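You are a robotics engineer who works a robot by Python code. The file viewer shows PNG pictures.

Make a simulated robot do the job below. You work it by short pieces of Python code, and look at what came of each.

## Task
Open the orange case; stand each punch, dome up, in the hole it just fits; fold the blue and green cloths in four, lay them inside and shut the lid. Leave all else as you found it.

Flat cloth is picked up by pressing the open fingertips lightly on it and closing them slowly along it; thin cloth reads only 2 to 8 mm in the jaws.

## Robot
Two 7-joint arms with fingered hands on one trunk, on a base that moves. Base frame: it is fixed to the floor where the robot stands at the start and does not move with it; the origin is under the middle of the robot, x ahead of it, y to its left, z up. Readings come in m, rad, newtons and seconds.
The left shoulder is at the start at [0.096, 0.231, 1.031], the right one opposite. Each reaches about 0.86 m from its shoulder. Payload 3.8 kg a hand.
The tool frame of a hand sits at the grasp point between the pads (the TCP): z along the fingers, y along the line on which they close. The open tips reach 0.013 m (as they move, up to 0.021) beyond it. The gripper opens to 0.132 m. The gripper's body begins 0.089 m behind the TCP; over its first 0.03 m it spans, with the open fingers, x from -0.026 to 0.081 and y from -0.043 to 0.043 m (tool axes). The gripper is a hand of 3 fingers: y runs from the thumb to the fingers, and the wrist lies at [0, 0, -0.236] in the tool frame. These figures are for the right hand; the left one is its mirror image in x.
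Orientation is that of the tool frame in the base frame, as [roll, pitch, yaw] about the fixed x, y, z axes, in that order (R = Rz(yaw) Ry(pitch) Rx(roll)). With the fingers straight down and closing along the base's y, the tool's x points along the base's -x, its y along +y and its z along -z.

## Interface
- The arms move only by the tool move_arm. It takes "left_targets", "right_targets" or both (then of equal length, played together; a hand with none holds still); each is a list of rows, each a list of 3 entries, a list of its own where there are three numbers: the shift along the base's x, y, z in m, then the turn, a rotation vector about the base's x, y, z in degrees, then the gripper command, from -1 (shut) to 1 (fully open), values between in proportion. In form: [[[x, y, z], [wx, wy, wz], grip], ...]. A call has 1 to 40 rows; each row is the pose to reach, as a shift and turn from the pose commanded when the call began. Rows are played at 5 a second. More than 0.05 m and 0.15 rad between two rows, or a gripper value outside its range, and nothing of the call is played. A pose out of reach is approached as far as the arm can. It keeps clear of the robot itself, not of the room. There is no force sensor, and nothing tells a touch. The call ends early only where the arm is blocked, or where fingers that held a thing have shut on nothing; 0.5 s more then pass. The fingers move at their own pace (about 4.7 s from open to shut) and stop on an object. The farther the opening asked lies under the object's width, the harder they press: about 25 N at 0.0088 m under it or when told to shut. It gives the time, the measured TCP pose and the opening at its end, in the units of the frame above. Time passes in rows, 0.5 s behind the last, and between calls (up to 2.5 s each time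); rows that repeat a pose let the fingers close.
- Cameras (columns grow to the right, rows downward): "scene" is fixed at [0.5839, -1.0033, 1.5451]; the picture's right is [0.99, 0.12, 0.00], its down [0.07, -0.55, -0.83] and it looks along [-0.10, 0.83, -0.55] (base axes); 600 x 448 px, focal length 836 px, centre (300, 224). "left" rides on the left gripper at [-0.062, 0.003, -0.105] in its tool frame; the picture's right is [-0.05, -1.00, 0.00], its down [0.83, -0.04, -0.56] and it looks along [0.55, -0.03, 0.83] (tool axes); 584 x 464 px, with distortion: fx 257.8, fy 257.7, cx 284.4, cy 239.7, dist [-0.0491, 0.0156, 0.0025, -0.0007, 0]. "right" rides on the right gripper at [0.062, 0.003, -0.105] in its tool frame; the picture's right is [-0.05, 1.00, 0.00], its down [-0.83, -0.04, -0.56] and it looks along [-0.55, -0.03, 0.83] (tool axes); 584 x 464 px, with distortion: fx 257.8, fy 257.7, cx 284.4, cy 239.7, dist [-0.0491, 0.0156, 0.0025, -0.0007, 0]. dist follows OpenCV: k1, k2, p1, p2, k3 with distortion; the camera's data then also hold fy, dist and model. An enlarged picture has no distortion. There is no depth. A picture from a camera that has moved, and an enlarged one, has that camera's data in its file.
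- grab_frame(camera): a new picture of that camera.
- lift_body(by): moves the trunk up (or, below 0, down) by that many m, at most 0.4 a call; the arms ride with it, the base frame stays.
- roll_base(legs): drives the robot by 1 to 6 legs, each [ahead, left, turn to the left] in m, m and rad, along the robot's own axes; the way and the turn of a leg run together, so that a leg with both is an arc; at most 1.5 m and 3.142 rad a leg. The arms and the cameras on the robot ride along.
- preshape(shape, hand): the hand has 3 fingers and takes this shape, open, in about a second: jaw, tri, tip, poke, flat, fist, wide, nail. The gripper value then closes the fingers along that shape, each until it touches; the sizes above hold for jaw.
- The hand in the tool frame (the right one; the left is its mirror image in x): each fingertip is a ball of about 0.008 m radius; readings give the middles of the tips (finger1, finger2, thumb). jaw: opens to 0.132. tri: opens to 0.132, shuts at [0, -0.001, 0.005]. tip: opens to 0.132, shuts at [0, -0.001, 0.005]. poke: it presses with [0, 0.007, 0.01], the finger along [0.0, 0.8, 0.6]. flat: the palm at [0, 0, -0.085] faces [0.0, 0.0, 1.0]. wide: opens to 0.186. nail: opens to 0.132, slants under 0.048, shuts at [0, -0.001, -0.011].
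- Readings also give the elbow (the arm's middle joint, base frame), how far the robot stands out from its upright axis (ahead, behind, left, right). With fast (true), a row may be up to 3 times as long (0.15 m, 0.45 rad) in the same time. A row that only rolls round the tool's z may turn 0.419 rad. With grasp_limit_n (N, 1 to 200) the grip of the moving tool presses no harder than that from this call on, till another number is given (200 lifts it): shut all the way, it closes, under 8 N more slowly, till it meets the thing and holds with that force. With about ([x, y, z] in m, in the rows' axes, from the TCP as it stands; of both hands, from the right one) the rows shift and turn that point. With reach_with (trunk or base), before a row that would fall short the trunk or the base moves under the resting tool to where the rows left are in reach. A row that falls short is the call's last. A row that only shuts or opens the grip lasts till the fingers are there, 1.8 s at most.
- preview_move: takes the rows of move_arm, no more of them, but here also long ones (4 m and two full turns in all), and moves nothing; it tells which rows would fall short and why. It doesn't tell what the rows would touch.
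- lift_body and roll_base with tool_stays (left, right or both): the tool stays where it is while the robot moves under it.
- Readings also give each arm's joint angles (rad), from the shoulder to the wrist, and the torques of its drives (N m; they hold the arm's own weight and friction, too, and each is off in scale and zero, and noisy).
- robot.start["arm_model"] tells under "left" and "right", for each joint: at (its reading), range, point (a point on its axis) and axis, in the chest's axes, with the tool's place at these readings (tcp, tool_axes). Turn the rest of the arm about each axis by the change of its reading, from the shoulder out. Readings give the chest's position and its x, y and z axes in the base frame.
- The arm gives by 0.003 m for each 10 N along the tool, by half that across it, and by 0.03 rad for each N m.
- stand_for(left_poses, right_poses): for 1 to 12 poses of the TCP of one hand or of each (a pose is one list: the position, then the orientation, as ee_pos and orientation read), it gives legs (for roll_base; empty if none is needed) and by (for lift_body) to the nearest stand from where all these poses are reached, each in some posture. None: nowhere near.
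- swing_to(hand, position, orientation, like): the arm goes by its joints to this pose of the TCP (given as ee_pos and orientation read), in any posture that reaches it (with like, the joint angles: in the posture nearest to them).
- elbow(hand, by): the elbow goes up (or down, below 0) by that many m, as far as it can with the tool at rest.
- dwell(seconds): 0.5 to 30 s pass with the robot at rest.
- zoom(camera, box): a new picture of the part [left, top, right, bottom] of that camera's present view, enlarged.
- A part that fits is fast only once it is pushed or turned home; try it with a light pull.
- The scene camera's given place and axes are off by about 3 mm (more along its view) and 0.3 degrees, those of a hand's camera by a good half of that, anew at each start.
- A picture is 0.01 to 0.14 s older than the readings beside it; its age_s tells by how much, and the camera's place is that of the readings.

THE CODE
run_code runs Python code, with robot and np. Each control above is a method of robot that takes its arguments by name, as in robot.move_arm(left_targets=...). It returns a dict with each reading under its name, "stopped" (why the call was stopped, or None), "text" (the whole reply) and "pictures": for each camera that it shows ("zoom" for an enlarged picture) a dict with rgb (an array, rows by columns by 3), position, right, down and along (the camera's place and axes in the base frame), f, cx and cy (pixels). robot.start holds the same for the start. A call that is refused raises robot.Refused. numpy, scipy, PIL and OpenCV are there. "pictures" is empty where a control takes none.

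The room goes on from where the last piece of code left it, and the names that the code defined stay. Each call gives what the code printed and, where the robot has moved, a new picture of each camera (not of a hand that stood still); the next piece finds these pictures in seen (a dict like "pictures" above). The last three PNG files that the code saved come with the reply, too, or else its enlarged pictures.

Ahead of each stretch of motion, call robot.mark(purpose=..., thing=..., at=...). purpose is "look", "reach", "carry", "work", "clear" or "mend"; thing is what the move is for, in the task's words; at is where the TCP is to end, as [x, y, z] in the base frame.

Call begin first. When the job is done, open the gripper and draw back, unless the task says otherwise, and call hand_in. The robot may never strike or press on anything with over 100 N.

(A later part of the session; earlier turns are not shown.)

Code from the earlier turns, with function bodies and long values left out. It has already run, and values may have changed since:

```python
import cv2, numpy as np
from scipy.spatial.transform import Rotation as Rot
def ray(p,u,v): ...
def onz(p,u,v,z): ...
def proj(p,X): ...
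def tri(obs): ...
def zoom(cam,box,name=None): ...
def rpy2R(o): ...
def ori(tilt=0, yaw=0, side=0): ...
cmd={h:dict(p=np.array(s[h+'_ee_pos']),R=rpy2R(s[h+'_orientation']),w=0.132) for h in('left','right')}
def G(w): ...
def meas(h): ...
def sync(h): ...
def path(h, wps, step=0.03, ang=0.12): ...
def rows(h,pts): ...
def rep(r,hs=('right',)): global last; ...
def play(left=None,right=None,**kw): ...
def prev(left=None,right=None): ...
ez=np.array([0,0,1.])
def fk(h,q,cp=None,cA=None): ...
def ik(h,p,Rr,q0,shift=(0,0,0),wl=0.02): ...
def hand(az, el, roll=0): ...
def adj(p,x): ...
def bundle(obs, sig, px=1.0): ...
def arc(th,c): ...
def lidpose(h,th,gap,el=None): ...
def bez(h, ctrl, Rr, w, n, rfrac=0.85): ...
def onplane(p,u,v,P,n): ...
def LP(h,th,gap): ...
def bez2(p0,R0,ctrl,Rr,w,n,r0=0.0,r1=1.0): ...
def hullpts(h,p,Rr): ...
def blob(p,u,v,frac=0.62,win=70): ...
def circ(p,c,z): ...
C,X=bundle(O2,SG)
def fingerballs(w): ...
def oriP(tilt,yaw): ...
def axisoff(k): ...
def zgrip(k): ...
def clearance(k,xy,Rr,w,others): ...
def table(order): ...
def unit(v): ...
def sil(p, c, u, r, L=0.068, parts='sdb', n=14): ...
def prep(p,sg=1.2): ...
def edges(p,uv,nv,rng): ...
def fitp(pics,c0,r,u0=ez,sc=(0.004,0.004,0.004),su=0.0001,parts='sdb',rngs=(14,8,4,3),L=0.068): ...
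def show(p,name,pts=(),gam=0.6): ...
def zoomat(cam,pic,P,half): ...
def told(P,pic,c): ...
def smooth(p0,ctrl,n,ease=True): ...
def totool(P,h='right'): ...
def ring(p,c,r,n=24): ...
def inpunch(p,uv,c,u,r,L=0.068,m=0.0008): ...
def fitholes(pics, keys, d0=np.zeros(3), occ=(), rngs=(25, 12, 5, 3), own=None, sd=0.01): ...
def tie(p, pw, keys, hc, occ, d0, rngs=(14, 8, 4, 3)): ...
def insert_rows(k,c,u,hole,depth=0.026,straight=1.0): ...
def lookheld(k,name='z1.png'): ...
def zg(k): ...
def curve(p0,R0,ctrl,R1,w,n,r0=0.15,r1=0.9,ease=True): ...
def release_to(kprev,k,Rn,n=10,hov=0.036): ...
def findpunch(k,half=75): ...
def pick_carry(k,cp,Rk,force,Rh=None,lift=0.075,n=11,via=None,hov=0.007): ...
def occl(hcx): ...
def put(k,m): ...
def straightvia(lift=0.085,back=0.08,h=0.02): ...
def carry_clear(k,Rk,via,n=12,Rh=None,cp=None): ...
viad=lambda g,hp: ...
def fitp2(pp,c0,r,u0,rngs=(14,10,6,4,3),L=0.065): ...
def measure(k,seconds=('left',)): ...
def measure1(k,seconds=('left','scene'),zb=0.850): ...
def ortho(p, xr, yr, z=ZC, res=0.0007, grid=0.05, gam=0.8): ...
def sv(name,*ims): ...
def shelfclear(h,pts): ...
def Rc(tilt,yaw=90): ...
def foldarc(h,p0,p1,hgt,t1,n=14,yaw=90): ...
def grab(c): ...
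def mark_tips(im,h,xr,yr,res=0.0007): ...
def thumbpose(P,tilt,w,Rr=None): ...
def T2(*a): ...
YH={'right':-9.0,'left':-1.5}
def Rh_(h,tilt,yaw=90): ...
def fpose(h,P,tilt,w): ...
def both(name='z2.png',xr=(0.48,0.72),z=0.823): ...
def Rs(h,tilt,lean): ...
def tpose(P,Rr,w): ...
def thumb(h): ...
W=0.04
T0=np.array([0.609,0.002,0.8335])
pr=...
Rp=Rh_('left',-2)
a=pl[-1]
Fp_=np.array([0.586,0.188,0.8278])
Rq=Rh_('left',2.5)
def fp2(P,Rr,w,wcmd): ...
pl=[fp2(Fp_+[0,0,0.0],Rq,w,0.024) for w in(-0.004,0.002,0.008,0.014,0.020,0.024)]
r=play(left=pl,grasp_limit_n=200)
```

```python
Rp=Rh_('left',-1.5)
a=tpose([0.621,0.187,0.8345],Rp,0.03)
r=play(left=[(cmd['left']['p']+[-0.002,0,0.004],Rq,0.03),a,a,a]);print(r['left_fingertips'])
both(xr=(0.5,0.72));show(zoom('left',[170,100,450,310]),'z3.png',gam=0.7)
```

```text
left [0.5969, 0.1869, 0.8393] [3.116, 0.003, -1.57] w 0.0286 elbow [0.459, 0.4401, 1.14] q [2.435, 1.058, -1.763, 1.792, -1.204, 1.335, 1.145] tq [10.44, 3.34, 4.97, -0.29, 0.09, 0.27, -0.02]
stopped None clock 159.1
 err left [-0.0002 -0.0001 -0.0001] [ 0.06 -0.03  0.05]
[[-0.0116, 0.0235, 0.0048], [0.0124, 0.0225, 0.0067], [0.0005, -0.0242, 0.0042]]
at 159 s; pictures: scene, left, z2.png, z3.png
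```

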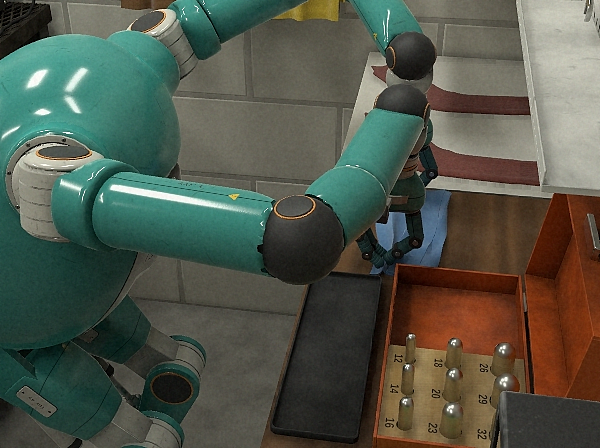

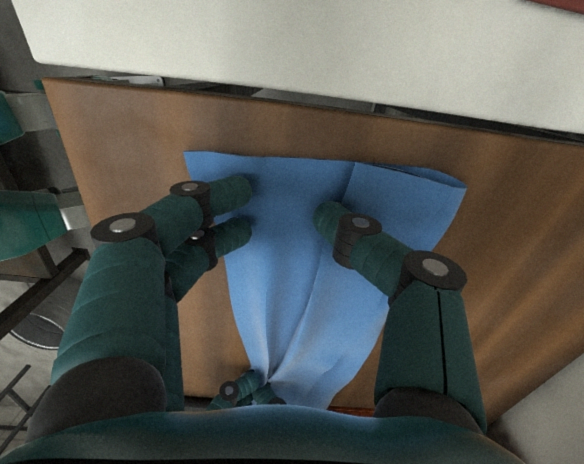

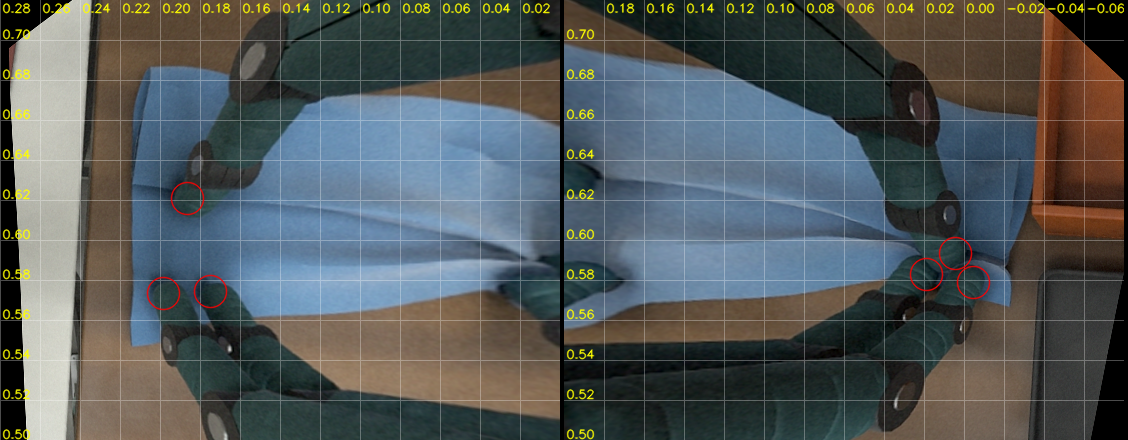

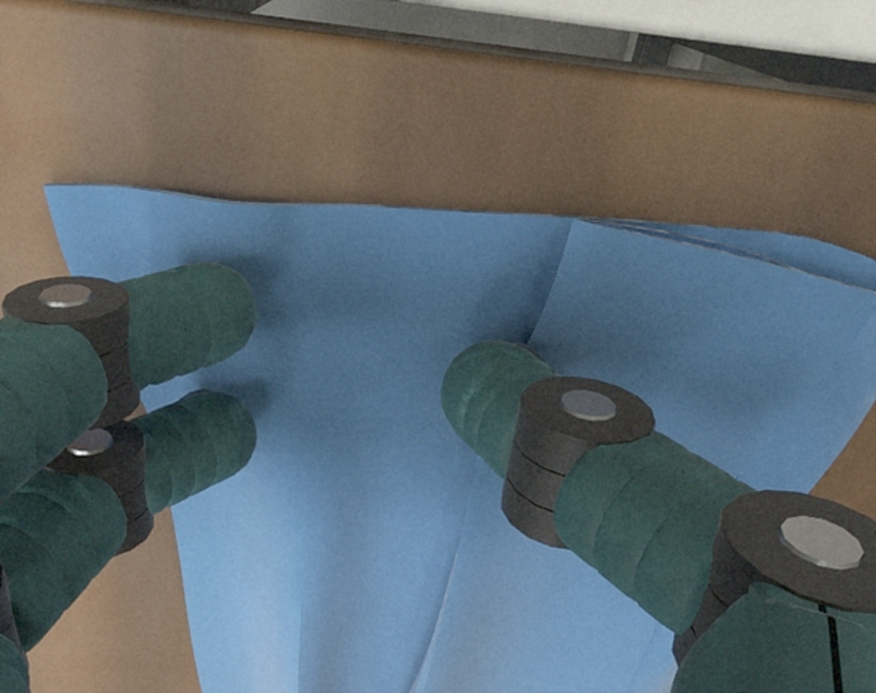

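```python
YH['left']=4.0;Rp=Rh_('left',-1.5);T0=np.array([0.609,0.186,0.8265])
pl=[(cmd['left']['p']+[0,0,0.004],cmd['left']['R'],0.03),tpose(T0+[0,0,0.012],Rp,0.03),tpose(T0+[0,0,0.005],Rp,0.03),tpose(T0,Rp,0.03)]
a=pl[-1]
r=play(left=pl+[(a[0]-[0,0,dz],Rp,w) for dz,w in((0,0.03),(0,0.025),(0,0.02),(0,0.016),(0.0005,0.012),(0.0015,0.0),(0.0015,0.0))],grasp_limit_n=15);print(r['left_fingertips'])
both(xr=(0.5,0.72));show(zoom('left',[170,100,410,290]),'z3.png',gam=0.7)
```

```text
left [0.585, 0.1836, 0.8332] [3.115, 0.003, -1.503] w 0.0076 elbow [0.458, 0.4399, 1.1429] q [2.449, 1.059, -1.791, 1.841, -1.206, 1.299, 1.248] tq [8.51, 2.55, 3.69, -0.02, -0.15, -0.08, -0.05]
stopped None clock 162.0
 err left [-0.0002 -0.0007  0.0033] [-0.05  0.04 -0.11]
[[-0.0121, 0.0075, 0.0026], [0.0129, 0.0069, 0.002], [0.0002, -0.0058, 0.0009]]
at 162 s; pictures: scene, left, z2.png, z3.png
```

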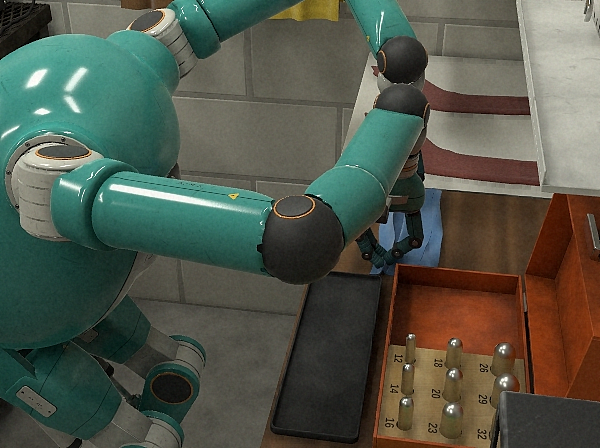

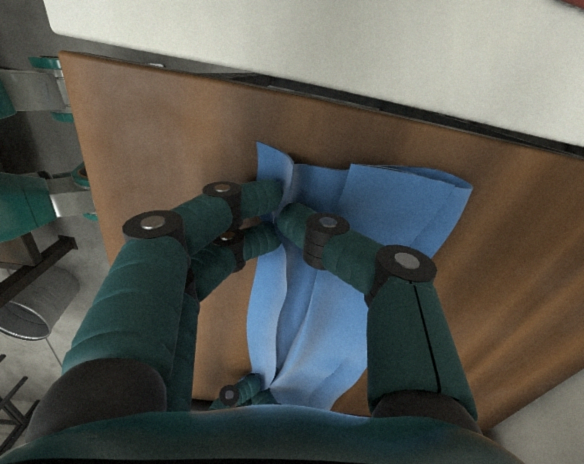

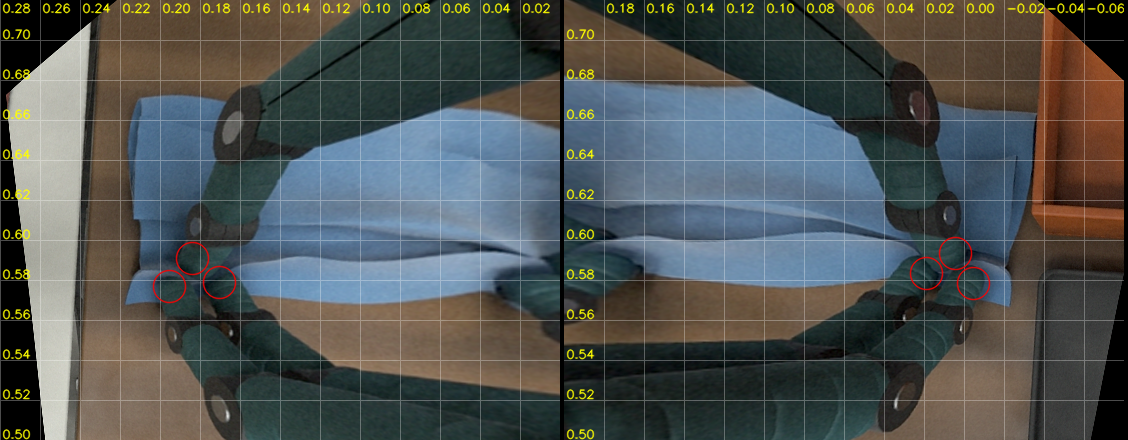

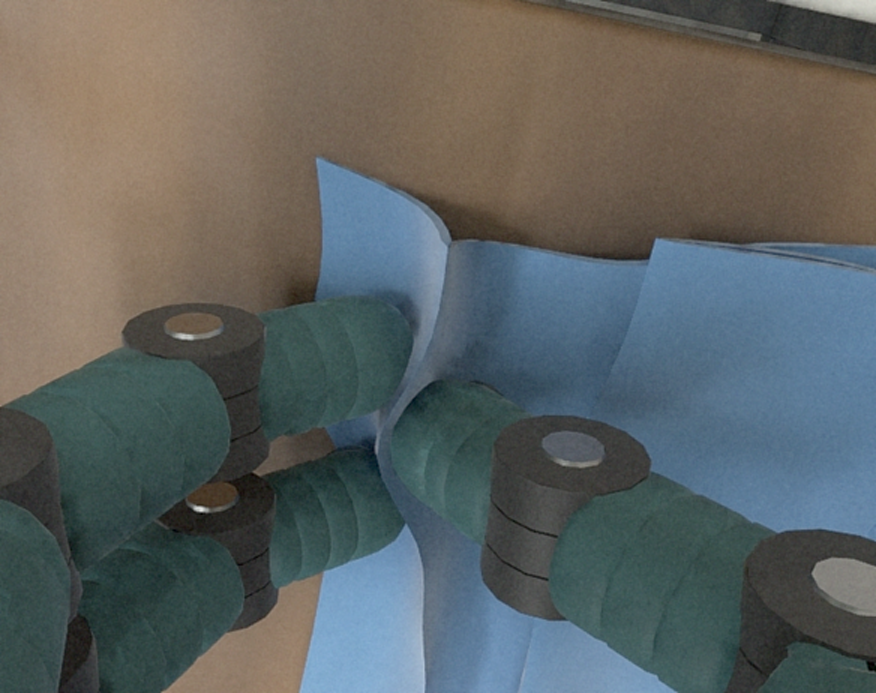

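```python
YH={'right':-4.0,'left':-1.0}
top={'right':np.array([0.548,0.018,1.062]),'left':np.array([0.553,0.194,1.060])}
up={h:curve(cmd[h]['p'],cmd[h]['R'],[cmd[h]['p']+[0,0.004,0.05],cmd[h]['p']+[0.01,0.008,0.15],top[h]+[0,0,-0.02],top[h]],Rh_(h,15),0.0,14,0.1,0.8,ease=False) for h in top}
print([shelfclear(h,up[h]) for h in up]);prev(**up)
robot.mark(purpose='work',thing='blue cloth',at=list(top['right']))
r=play(**up);print(r['left_fingertips'],r['right_fingertips'])
show(zoom('scene',[280,40,520,300]),'z1.png',gam=0.7)
```

```text
[0.113, 0.127]
every row is in reach
left fingertips at the last pose, as now bent (base frame): [[0.547, 0.206, 1.055], [0.547, 0.182, 1.055], [0.559, 0.194, 1.061]]
right fingertips at the last pose, as now bent (base frame): [[0.541, 0.006, 1.057], [0.544, 0.03, 1.057], [0.553, 0.017, 1.062]]
left [0.5533, 0.1937, 1.0601] [-2.885, -0.016, -1.593] w 0.0038 elbow [0.4007, 0.47, 1.206] q [2.698, 1.211, -1.393, 1.876, -1.148, 1.703, 1.26] tq [8.31, 0.87, 4.27, -1.69, -0.26, 0.16, -0.07]
right [0.5481, 0.0175, 1.0618] [-2.883, -0.004, -1.644] w 0.0032 elbow [0.448, -0.2579, 1.194] q [2.588, 0.96, -1.194, 1.775, -1.236, 1.841, 1.518] tq [12.75, 2.9, 5.45, -3.16, -0.24, 0.07, -0.05]
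stopped None clock 165.3
 err left [ 0.0003 -0.0003  0.0001] [-0.06  0.28 -0.16]
 err right [ 0.0001 -0.0005 -0.0002] [-0.14  0.19 -0.18]
[[-0.0119, 0.0071, 0.0041], [0.0118, 0.0067, 0.0042], [0.0004, -0.0062, 0.0017]] [[0.0114, 0.0052, 0.0035], [-0.0111, 0.006, 0.0033], [0.0, -0.0061, 0.001]]
at 166 s; pictures: scene, right, left, z1.png
```

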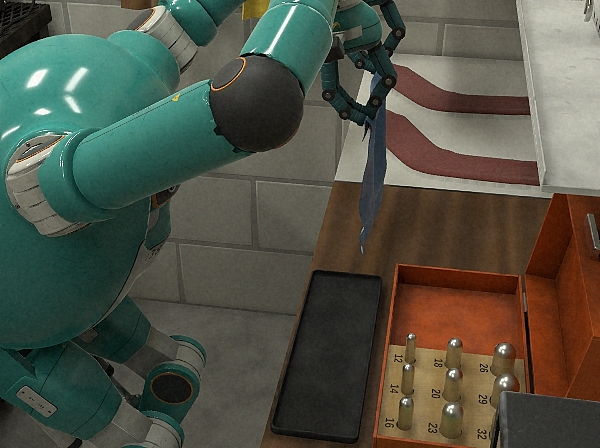

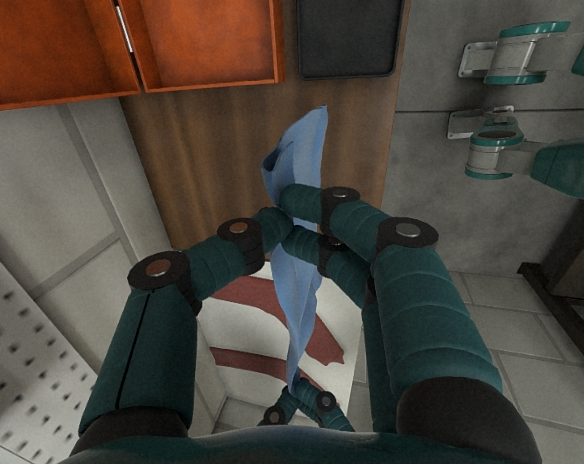

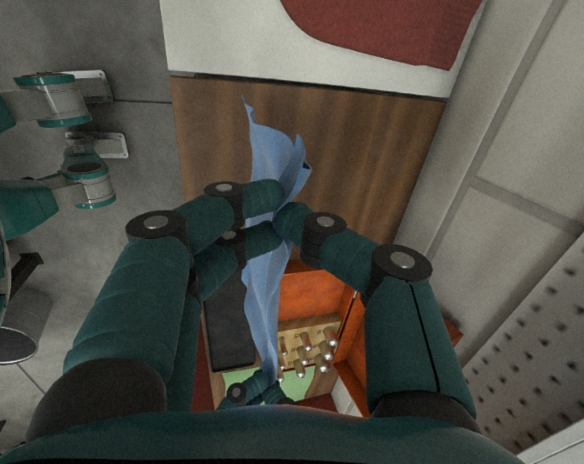

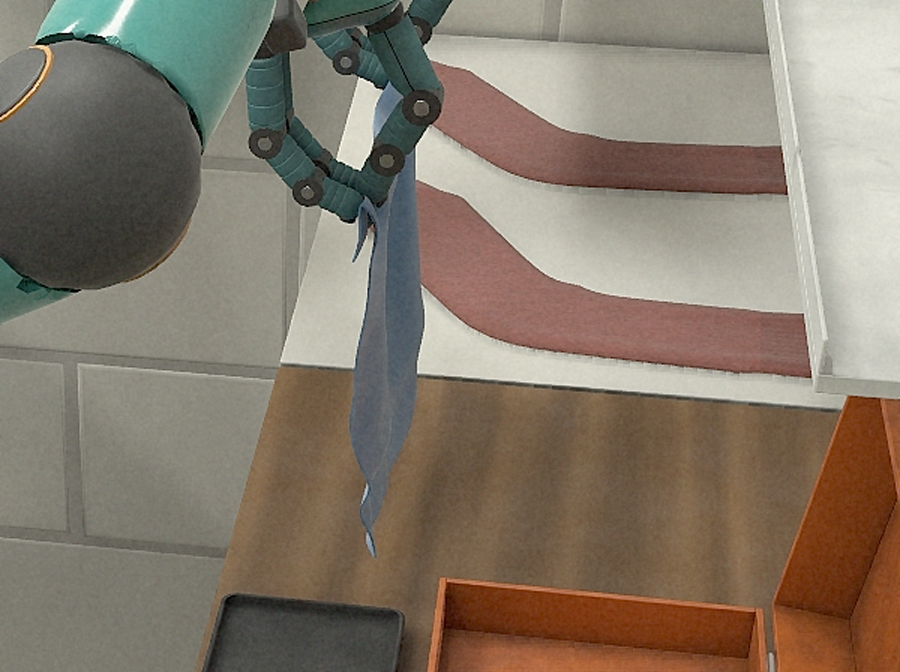

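```python
Q3=zoom('scene',[280,40,520,300]);q3=adj(Q3,C['s']);q3['position']=q3['position']+[0.004,0.002,0.002]
Rr_=grab('right');Ll_=grab('left')
print(tri([(q3,375/1.5,557/1.5),(Rr_,326,106)]))
Q1=zoom('right',[230,90,380,210]);show(Q1,'z1.png');Q2=zoom('left',[200,80,350,200]);show(Q2,'z2.png')
for z in(0.822,0.83,0.84): print(z,onz(Ll_,243,95,z))
```

```text
(array([ 0.5613, -0.0107,  0.846 ]), [0.0066, 0.0066])
0.822 [0.5644 0.2254 0.822 ]
0.83 [0.5634 0.2262 0.83  ]
0.84 [0.5622 0.2271 0.84  ]
at 168 s; pictures: z1.png, z2.png
```

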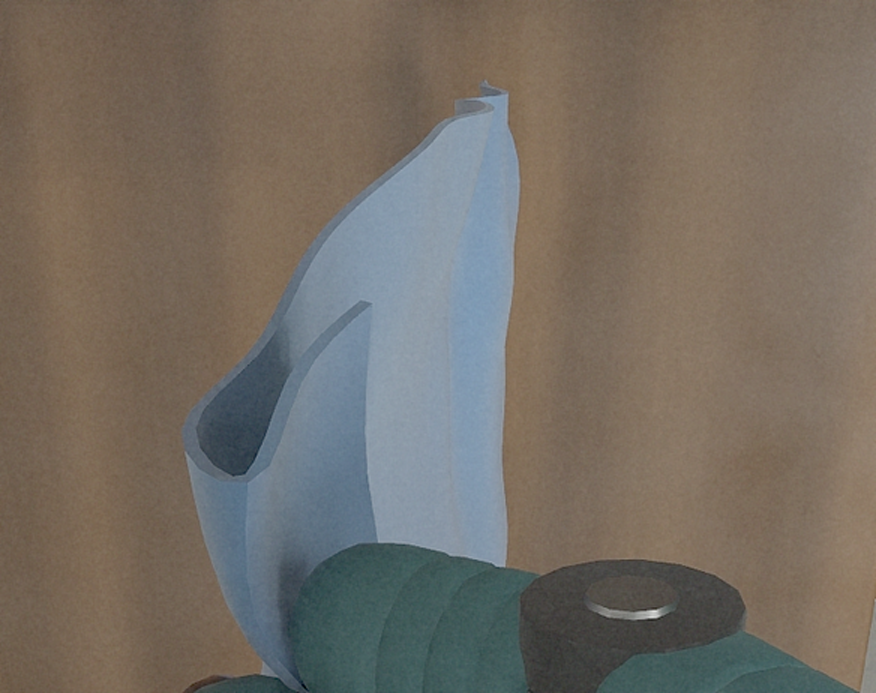

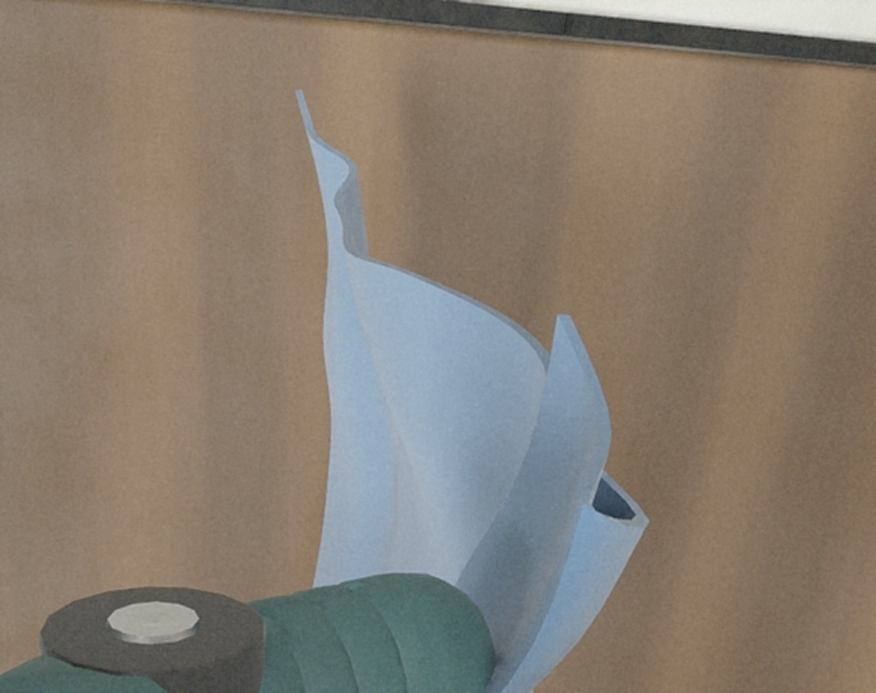

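```python
seq=[(0.004,-0.005),(0.012,-0.012),(0.026,-0.02),(0.042,-0.034),(0.058,-0.05),(0.074,-0.067),(0.09,-0.084),(0.106,-0.101),(0.12,-0.117),(0.13,-0.129),(0.134,-0.135)]
dirx=np.array([1,-0.03,0])
dr={h:[(top[h]+dirx*dx+ez*dz,Rh_(h,15),0.0) for dx,dz in seq] for h in top}
print([shelfclear(h,dr[h]) for h in dr])
robot.mark(purpose='work',thing='blue cloth',at=list(dr['right'][-1][0]))
r=play(**dr)
both(xr=(0.5,0.74));show(zoom('scene',[320,130,520,290]),'z1.png',gam=0.7)
```

```text
[0.072, 0.076]
left [0.688, 0.1902, 0.9244] [-2.88, -0.016, -1.594] w 0.0038 elbow [0.4591, 0.442, 1.1391] q [2.405, 1.066, -1.525, 1.63, -1.429, 1.438, 1.061] tq [10.45, 3.14, 5.14, -0.13, -0.37, -0.03, 0.01]
right [0.6817, 0.0143, 0.9261] [-2.878, -0.005, -1.644] w 0.0032 elbow [0.489, -0.2461, 1.1131] q [2.313, 0.874, -1.33, 1.55, -1.55, 1.609, 1.262] tq [15.84, 3.75, 6.4, -1.46, -0.28, -0.03, 0.0]
stopped None clock 170.9
 err left [ 0.001   0.0002 -0.0006] [-0.06 -0.01 -0.22]
 err right [-0.0003  0.0003 -0.0009] [-0.22 -0.09 -0.18]
at 171 s; pictures: scene, right, left, z2.png, z1.png
```

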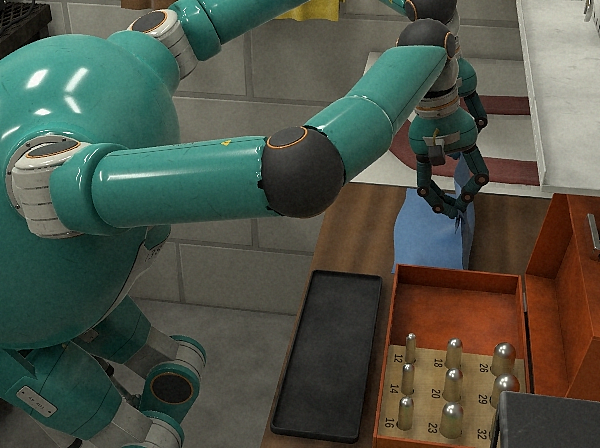

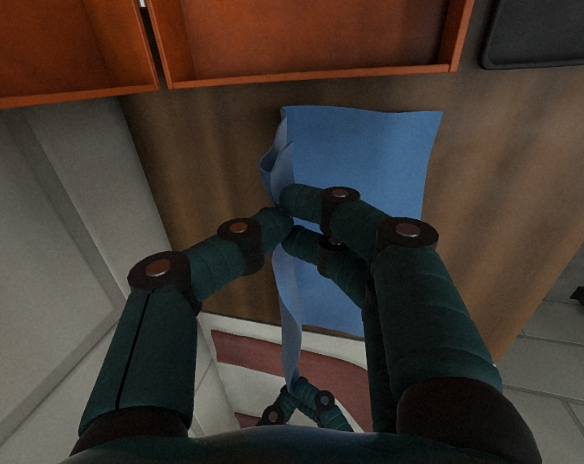

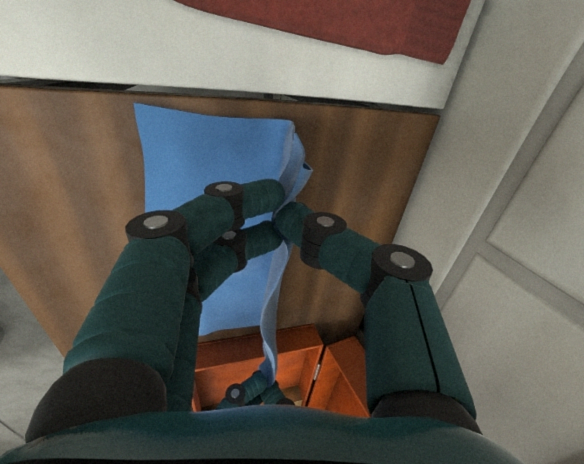

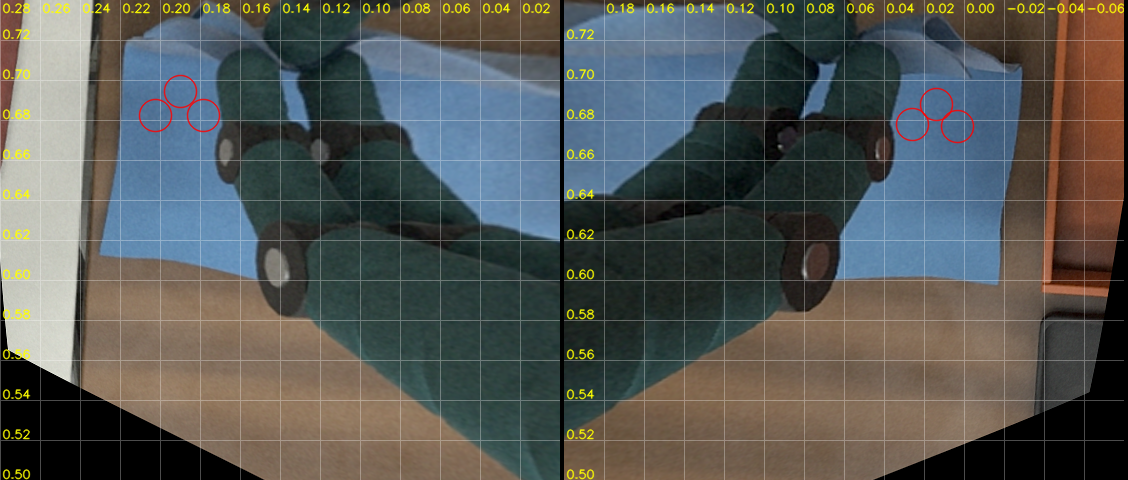

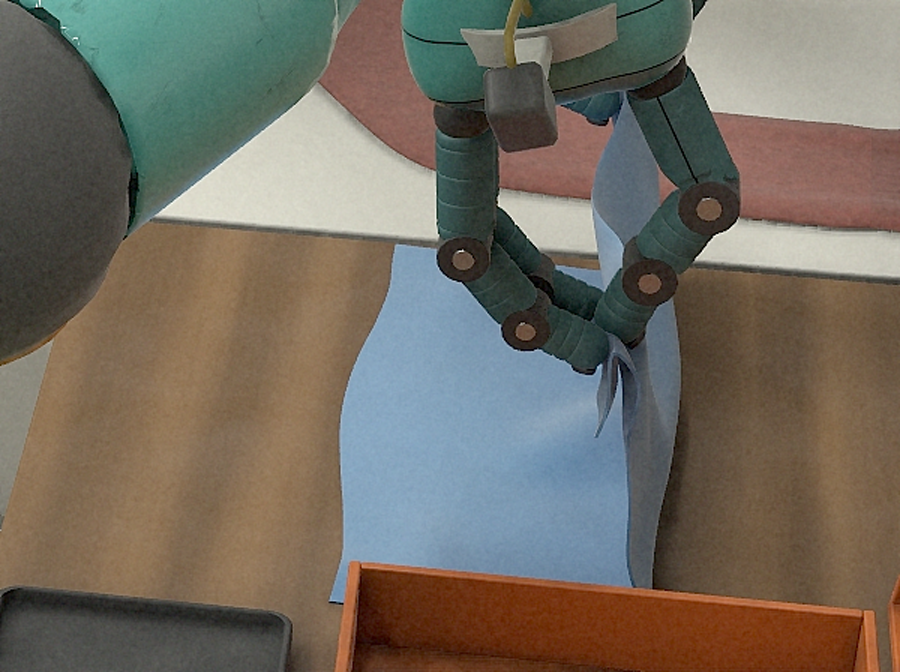

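```python
seq=[(0.682,0.914,14),(0.675,0.903,12),(0.665,0.891,9),(0.654,0.877,6),(0.645,0.865,3),(0.638,0.855,0),(0.638,0.847,-1),(0.641,0.841,-1)]
yy={'right':(0.014,0.019),'left':(0.190,0.197)};ox={'right':0,'left':0.006};oz={'right':0,'left':-0.002}
dr={h:[(np.array([x+ox[h],np.interp(i,[0,5],yy[h]),z+oz[h]]),Rh_(h,t),0.0) for i,(x,z,t) in enumerate(seq)] for h in top}
robot.mark(purpose='work',thing='blue cloth',at=list(dr['right'][-1][0]))
r=play(**dr)
both(xr=(0.54,0.78));show(zoom('scene',[350,170,510,290]),'z1.png',gam=0.7)
```

```text
left [0.6469, 0.1967, 0.8388] [3.123, 0.002, -1.59] w 0.0038 elbow [0.475, 0.4362, 1.1019] q [2.279, 1.016, -1.578, 1.587, -1.29, 1.466, 1.009] tq [10.62, 4.03, 4.98, 0.08, -0.29, 0.34, 0.01]
right [0.6418, 0.0193, 0.8403] [3.124, -0.002, -1.644] w 0.0032 elbow [0.5001, -0.2421, 1.0688] q [2.178, 0.831, -1.365, 1.508, -1.4, 1.588, 1.236] tq [15.72, 4.94, 6.17, -0.94, -0.09, 0.29, -0.05]
stopped None clock 173.1
 err left [-0.0001 -0.0003 -0.0002] [ 0.06  0.07 -0.1 ]
 err right [ 0.0008  0.0003 -0.0007] [-0.12  0.02 -0.19]
at 173 s; pictures: scene, right, left, z2.png, z1.png
```

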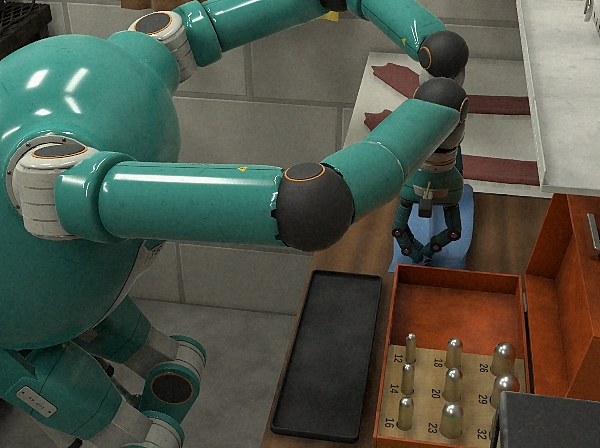

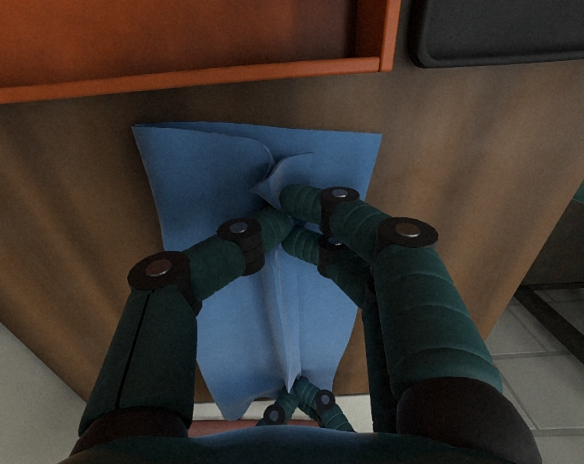

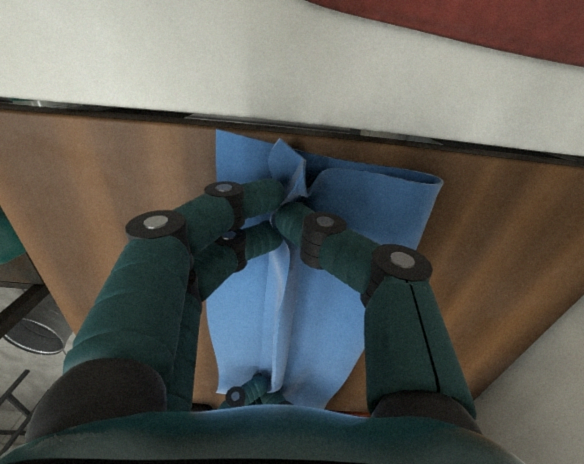

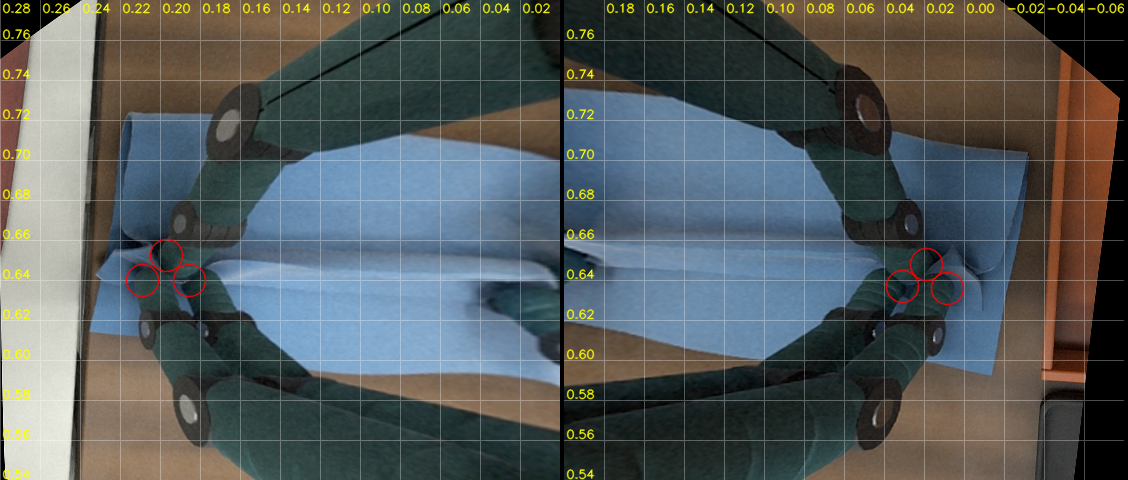

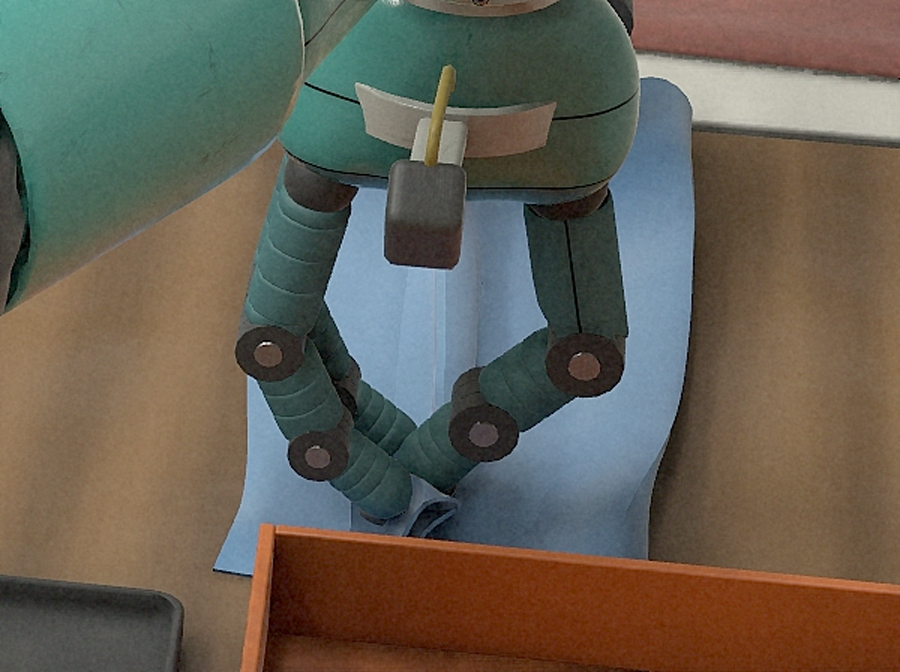

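```python
pp={'right':np.array([0.636,0.019,0.8355]),'left':np.array([0.644,0.197,0.834])}
r=play(**{h:[(pp[h]+[0.003,0,0.002],Rh_(h,0),0.0),(pp[h],Rh_(h,0),0.0),(pp[h],Rh_(h,0),0.034),(pp[h],Rh_(h,0),0.034)] for h in pp});print(r['left_fingertips'],r['right_fingertips'])
robot.mark(purpose='clear',thing='blue cloth',at=list(pp['right']+[0,0,0.04]))
r=play(**{h:[(pp[h]+[0,0,dz],Rh_(h,0),0.034) for dz in(0.008,0.022,0.04)] for h in pp})
both(xr=(0.54,0.78));show(zoom('scene',[350,170,510,290]),'z1.png',gam=0.7)
```

```text
left [0.6441, 0.1969, 0.8338] [3.14, -0.004, -1.59] w 0.027 elbow [0.4729, 0.4409, 1.1011] q [2.272, 1.033, -1.58, 1.627, -1.312, 1.44, 1.033] tq [10.74, 3.73, 4.97, 0.3, -0.09, 0.08, -0.03]
right [0.6361, 0.0186, 0.8351] [3.138, 0.002, -1.644] w 0.0281 elbow [0.4991, -0.2469, 1.0671] q [2.171, 0.845, -1.368, 1.555, -1.417, 1.569, 1.264] tq [15.67, 3.79, 6.27, -0.96, -0.12, -0.01, 0.0]
stopped None clock 175.1
 err left [ 0.0001 -0.0001 -0.0002] [-0.23  0.1  -0.1 ]
 err right [ 0.0001 -0.0004 -0.0004] [ 0.13  0.2  -0.19]
[[-0.0121, 0.016, 0.0031], [0.0121, 0.0144, 0.0033], [-0.0004, -0.014, -0.0001]] [[0.0119, 0.0164, 0.0018], [-0.0127, 0.0146, 0.002], [0.0, -0.0134, 0.0006]]
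left [0.6438, 0.1968, 0.8742] [3.141, -0.005, -1.59] w 0.0327 elbow [0.468, 0.4397, 1.1172] q [2.327, 1.042, -1.545, 1.6, -1.267, 1.517, 1.018] tq [10.32, 3.13, 4.97, -0.37, -0.03, 0.21, -0.01]
right [0.6359, 0.0188, 0.875] [3.14, 0.004, -1.642] w 0.034 elbow [0.4959, -0.2451, 1.0861] q [2.227, 0.852, -1.335, 1.529, -1.37, 1.634, 1.251] tq [15.73, 3.5, 6.36, -1.59, -0.05, 0.12, -0.02]
stopped None clock 176.3
 err left [-0.0002 -0.0002  0.0002] [-0.29  0.04 -0.1 ]
 err right [-0.0001 -0.0002 -0.0005] [ 0.24  0.07 -0.08]
at 176 s; pictures: scene, right, left, z2.png, z1.png
```

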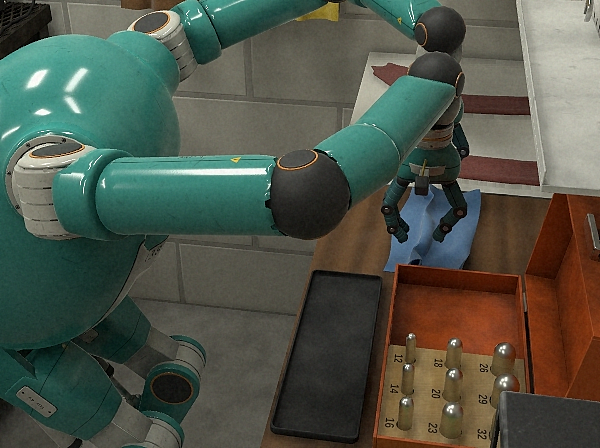

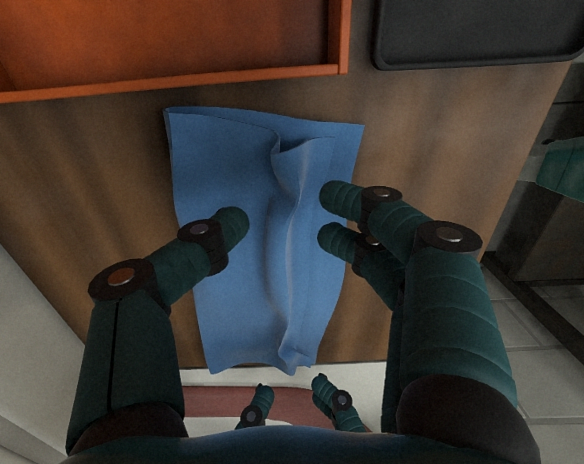

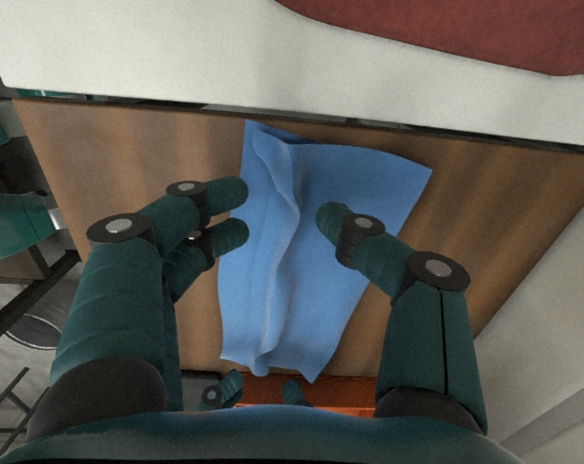

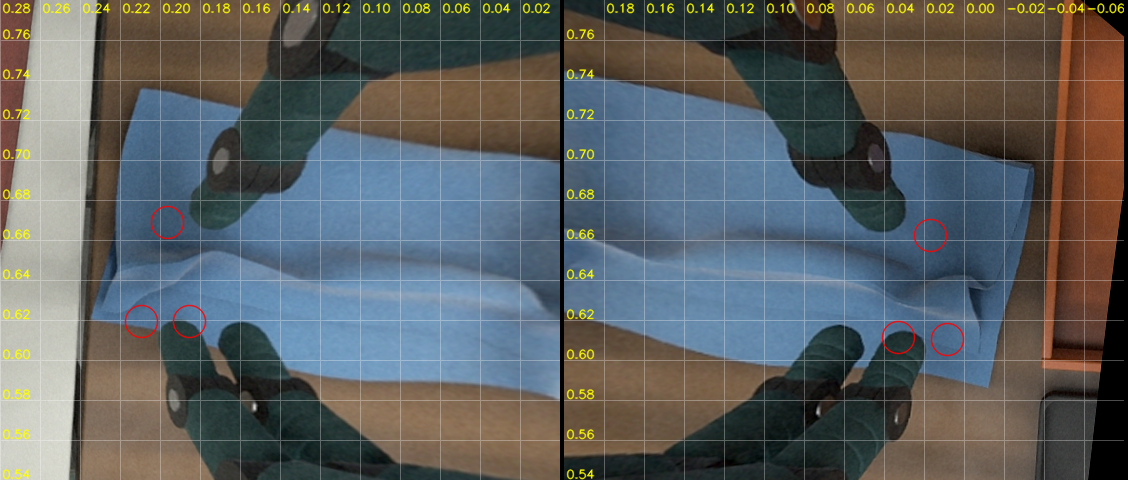

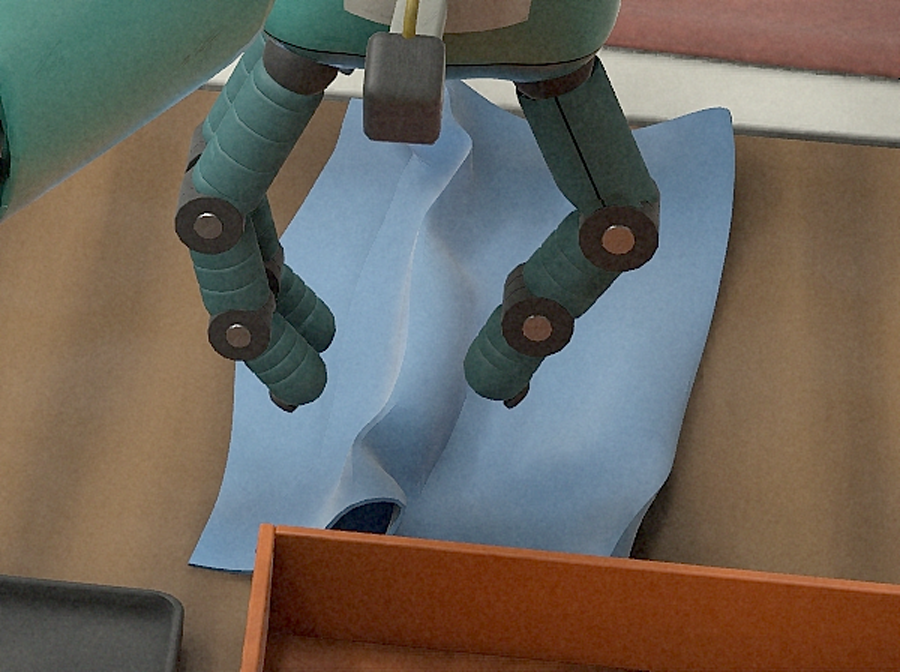

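```python
def Rpin(yaw,thumbdown=1.5): return ori(0,yaw)*Rot.from_euler('x',-thumbdown,degrees=True)
R2=Rpin(-11);c2=np.array([0.674,0.193,0.862])
pl=curve(cmd['left']['p'],cmd['left']['R'],[c2+[-0.01,0,0.02],c2],R2,0.03,14,0,0.95)
pr=curve(cmd['right']['p'],cmd['right']['R'],[np.array([0.6,0.0,0.95]),np.array([0.52,-0.17,0.97])],Rh_('right',10),0.03,12,0,1)
prev(left=pl,right=pr+[pr[-1]]*2)
robot.mark(purpose='reach',thing='blue cloth',at=[0.674,0.193,0.832])
r=play(left=pl,right=pr)
def top1(h,xr,yr,z=0.826,res=0.0004): return mark_tips(ortho(grab(h),xr,yr,z=z,res=res,grid=0.02),h,xr,yr,res)
sv('z2.png',top1('left',(0.56,0.78),(0.06,0.28)));show(zoom('scene',[370,170,510,280]),'z1.png',gam=0.7)
```

```text
every row is in reach
left fingertips at the last pose, as now bent (base frame): [[0.691, 0.215, 0.858], [0.667, 0.22, 0.858], [0.669, 0.167, 0.857]]
right fingertips at the last pose, as now bent (base frame): [[0.495, -0.181, 0.96], [0.497, -0.157, 0.96], [0.546, -0.172, 0.97]]
left [0.674, 0.1922, 0.8615] [3.115, 0.0, 2.948] w 0.0292 elbow [0.4849, 0.4189, 1.0889] q [2.225, 0.949, -1.431, 1.452, -1.374, 1.597, -0.777] tq [11.32, 4.56, 5.15, 0.45, 0.02, 0.08, 0.05]
right [0.5199, -0.1702, 0.97] [-2.97, 0.0, -1.641] w 0.0286 elbow [0.348, -0.425, 1.125] q [2.279, 1.59, -1.14, 2.176, -1.216, 1.73, 1.227] tq [8.85, 0.66, 5.26, -3.07, -0.13, 0.08, -0.02]
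stopped None clock 179.5
 err left [ 0.     -0.0008 -0.0005] [ 0.02 -0.   -0.09]
 err right [-0.0001 -0.0002  0.    ] [ 0.06  0.16 -0.02]
at 180 s; pictures: scene, right, left, z2.png, z1.png
```

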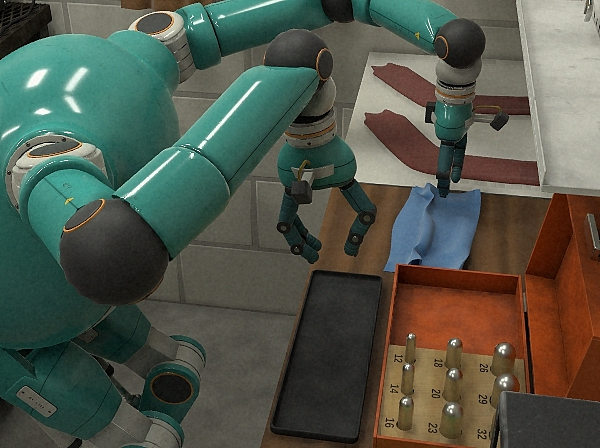

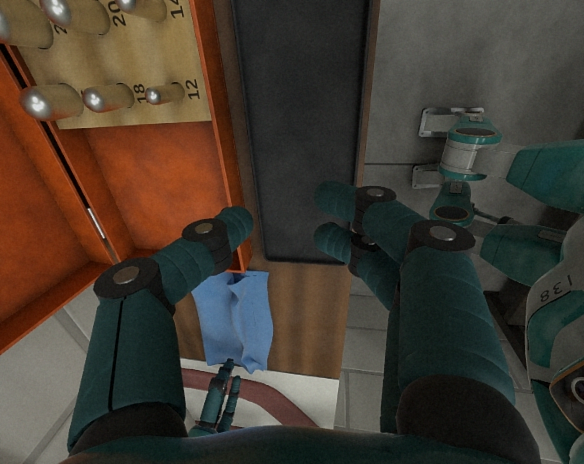

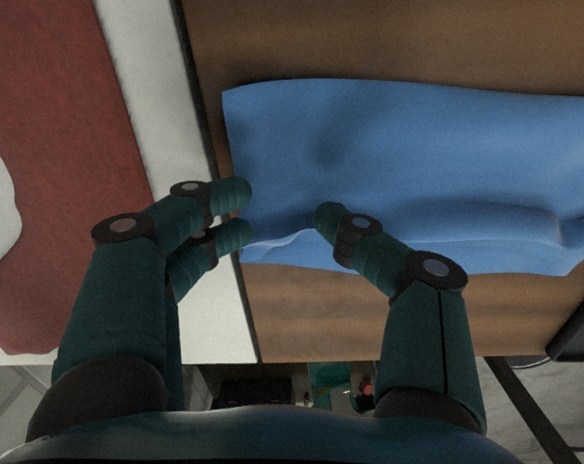

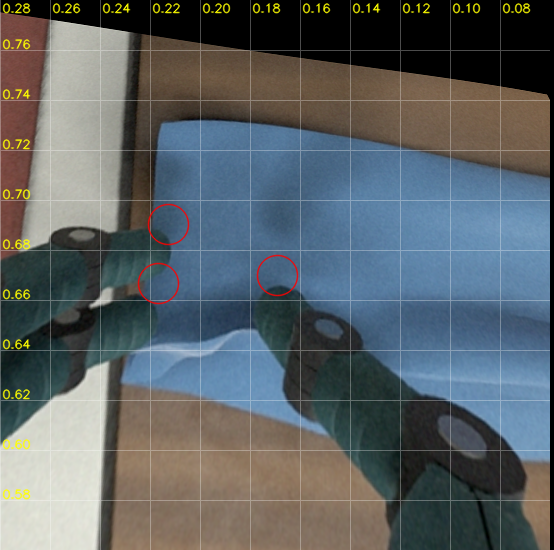

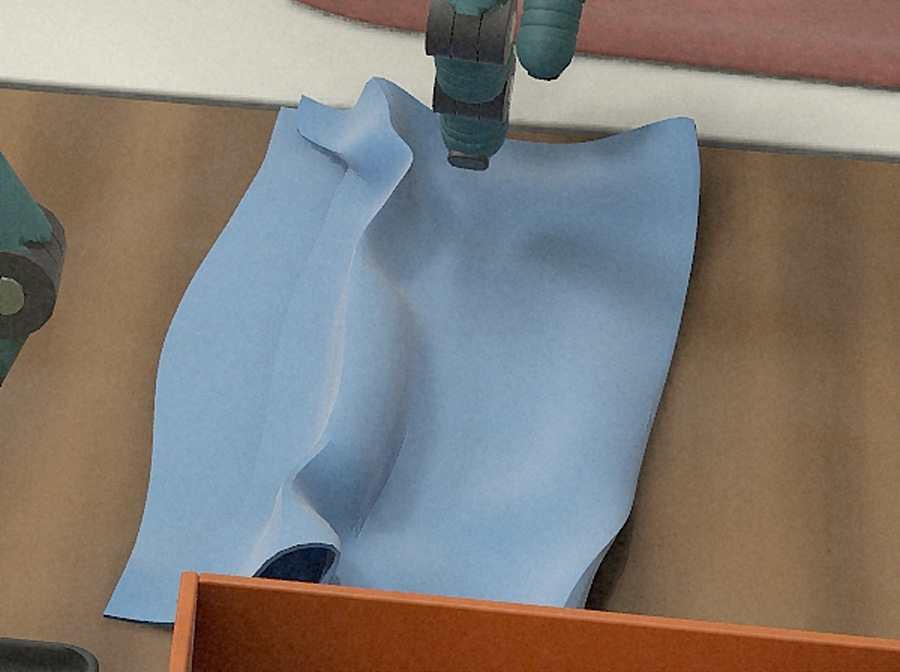

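```python
def pinchrows(P,Rr,w0,h0=(0.016,0.007,0.002,0)):
    ws=list(np.arange(w0,0.0115,-0.0045))
    return [(P+[0,0,d],Rr,w0) for d in h0]+[(P,Rr,w) for w in ws]+[(P-[0,0,0.0015],Rr,0.0),(P-[0,0,0.0015],Rr,0.0)]
P2_=np.array([0.676,0.191,0.8315])
robot.mark(purpose='work',thing='blue cloth',at=list(P2_))
r=play(left=pinchrows(P2_,R2,0.03),grasp_limit_n=18);print(r['left_fingertips'])
show(zoom('left',[150,70,430,290]),'z3.png',gam=0.7);show(zoom('scene',[370,170,510,280]),'z1.png',gam=0.7)
```

```text
left [0.6764, 0.1904, 0.8338] [3.115, 0.004, 2.949] w 0.0097 elbow [0.4881, 0.418, 1.075] q [2.18, 0.935, -1.442, 1.457, -1.408, 1.552, -0.768] tq [9.41, 3.31, 3.72, 0.98, 0.27, 0.01, -0.05]
stopped None clock 182.4
 err left [ 0.0004 -0.0006  0.0038] [-0.02 -0.23 -0.03]
[[-0.0119, 0.0073, 0.0031], [0.0124, 0.0065, 0.003], [-0.0003, -0.0072, 0.0013]]
at 182 s; pictures: scene, left, z3.png, z1.png
```

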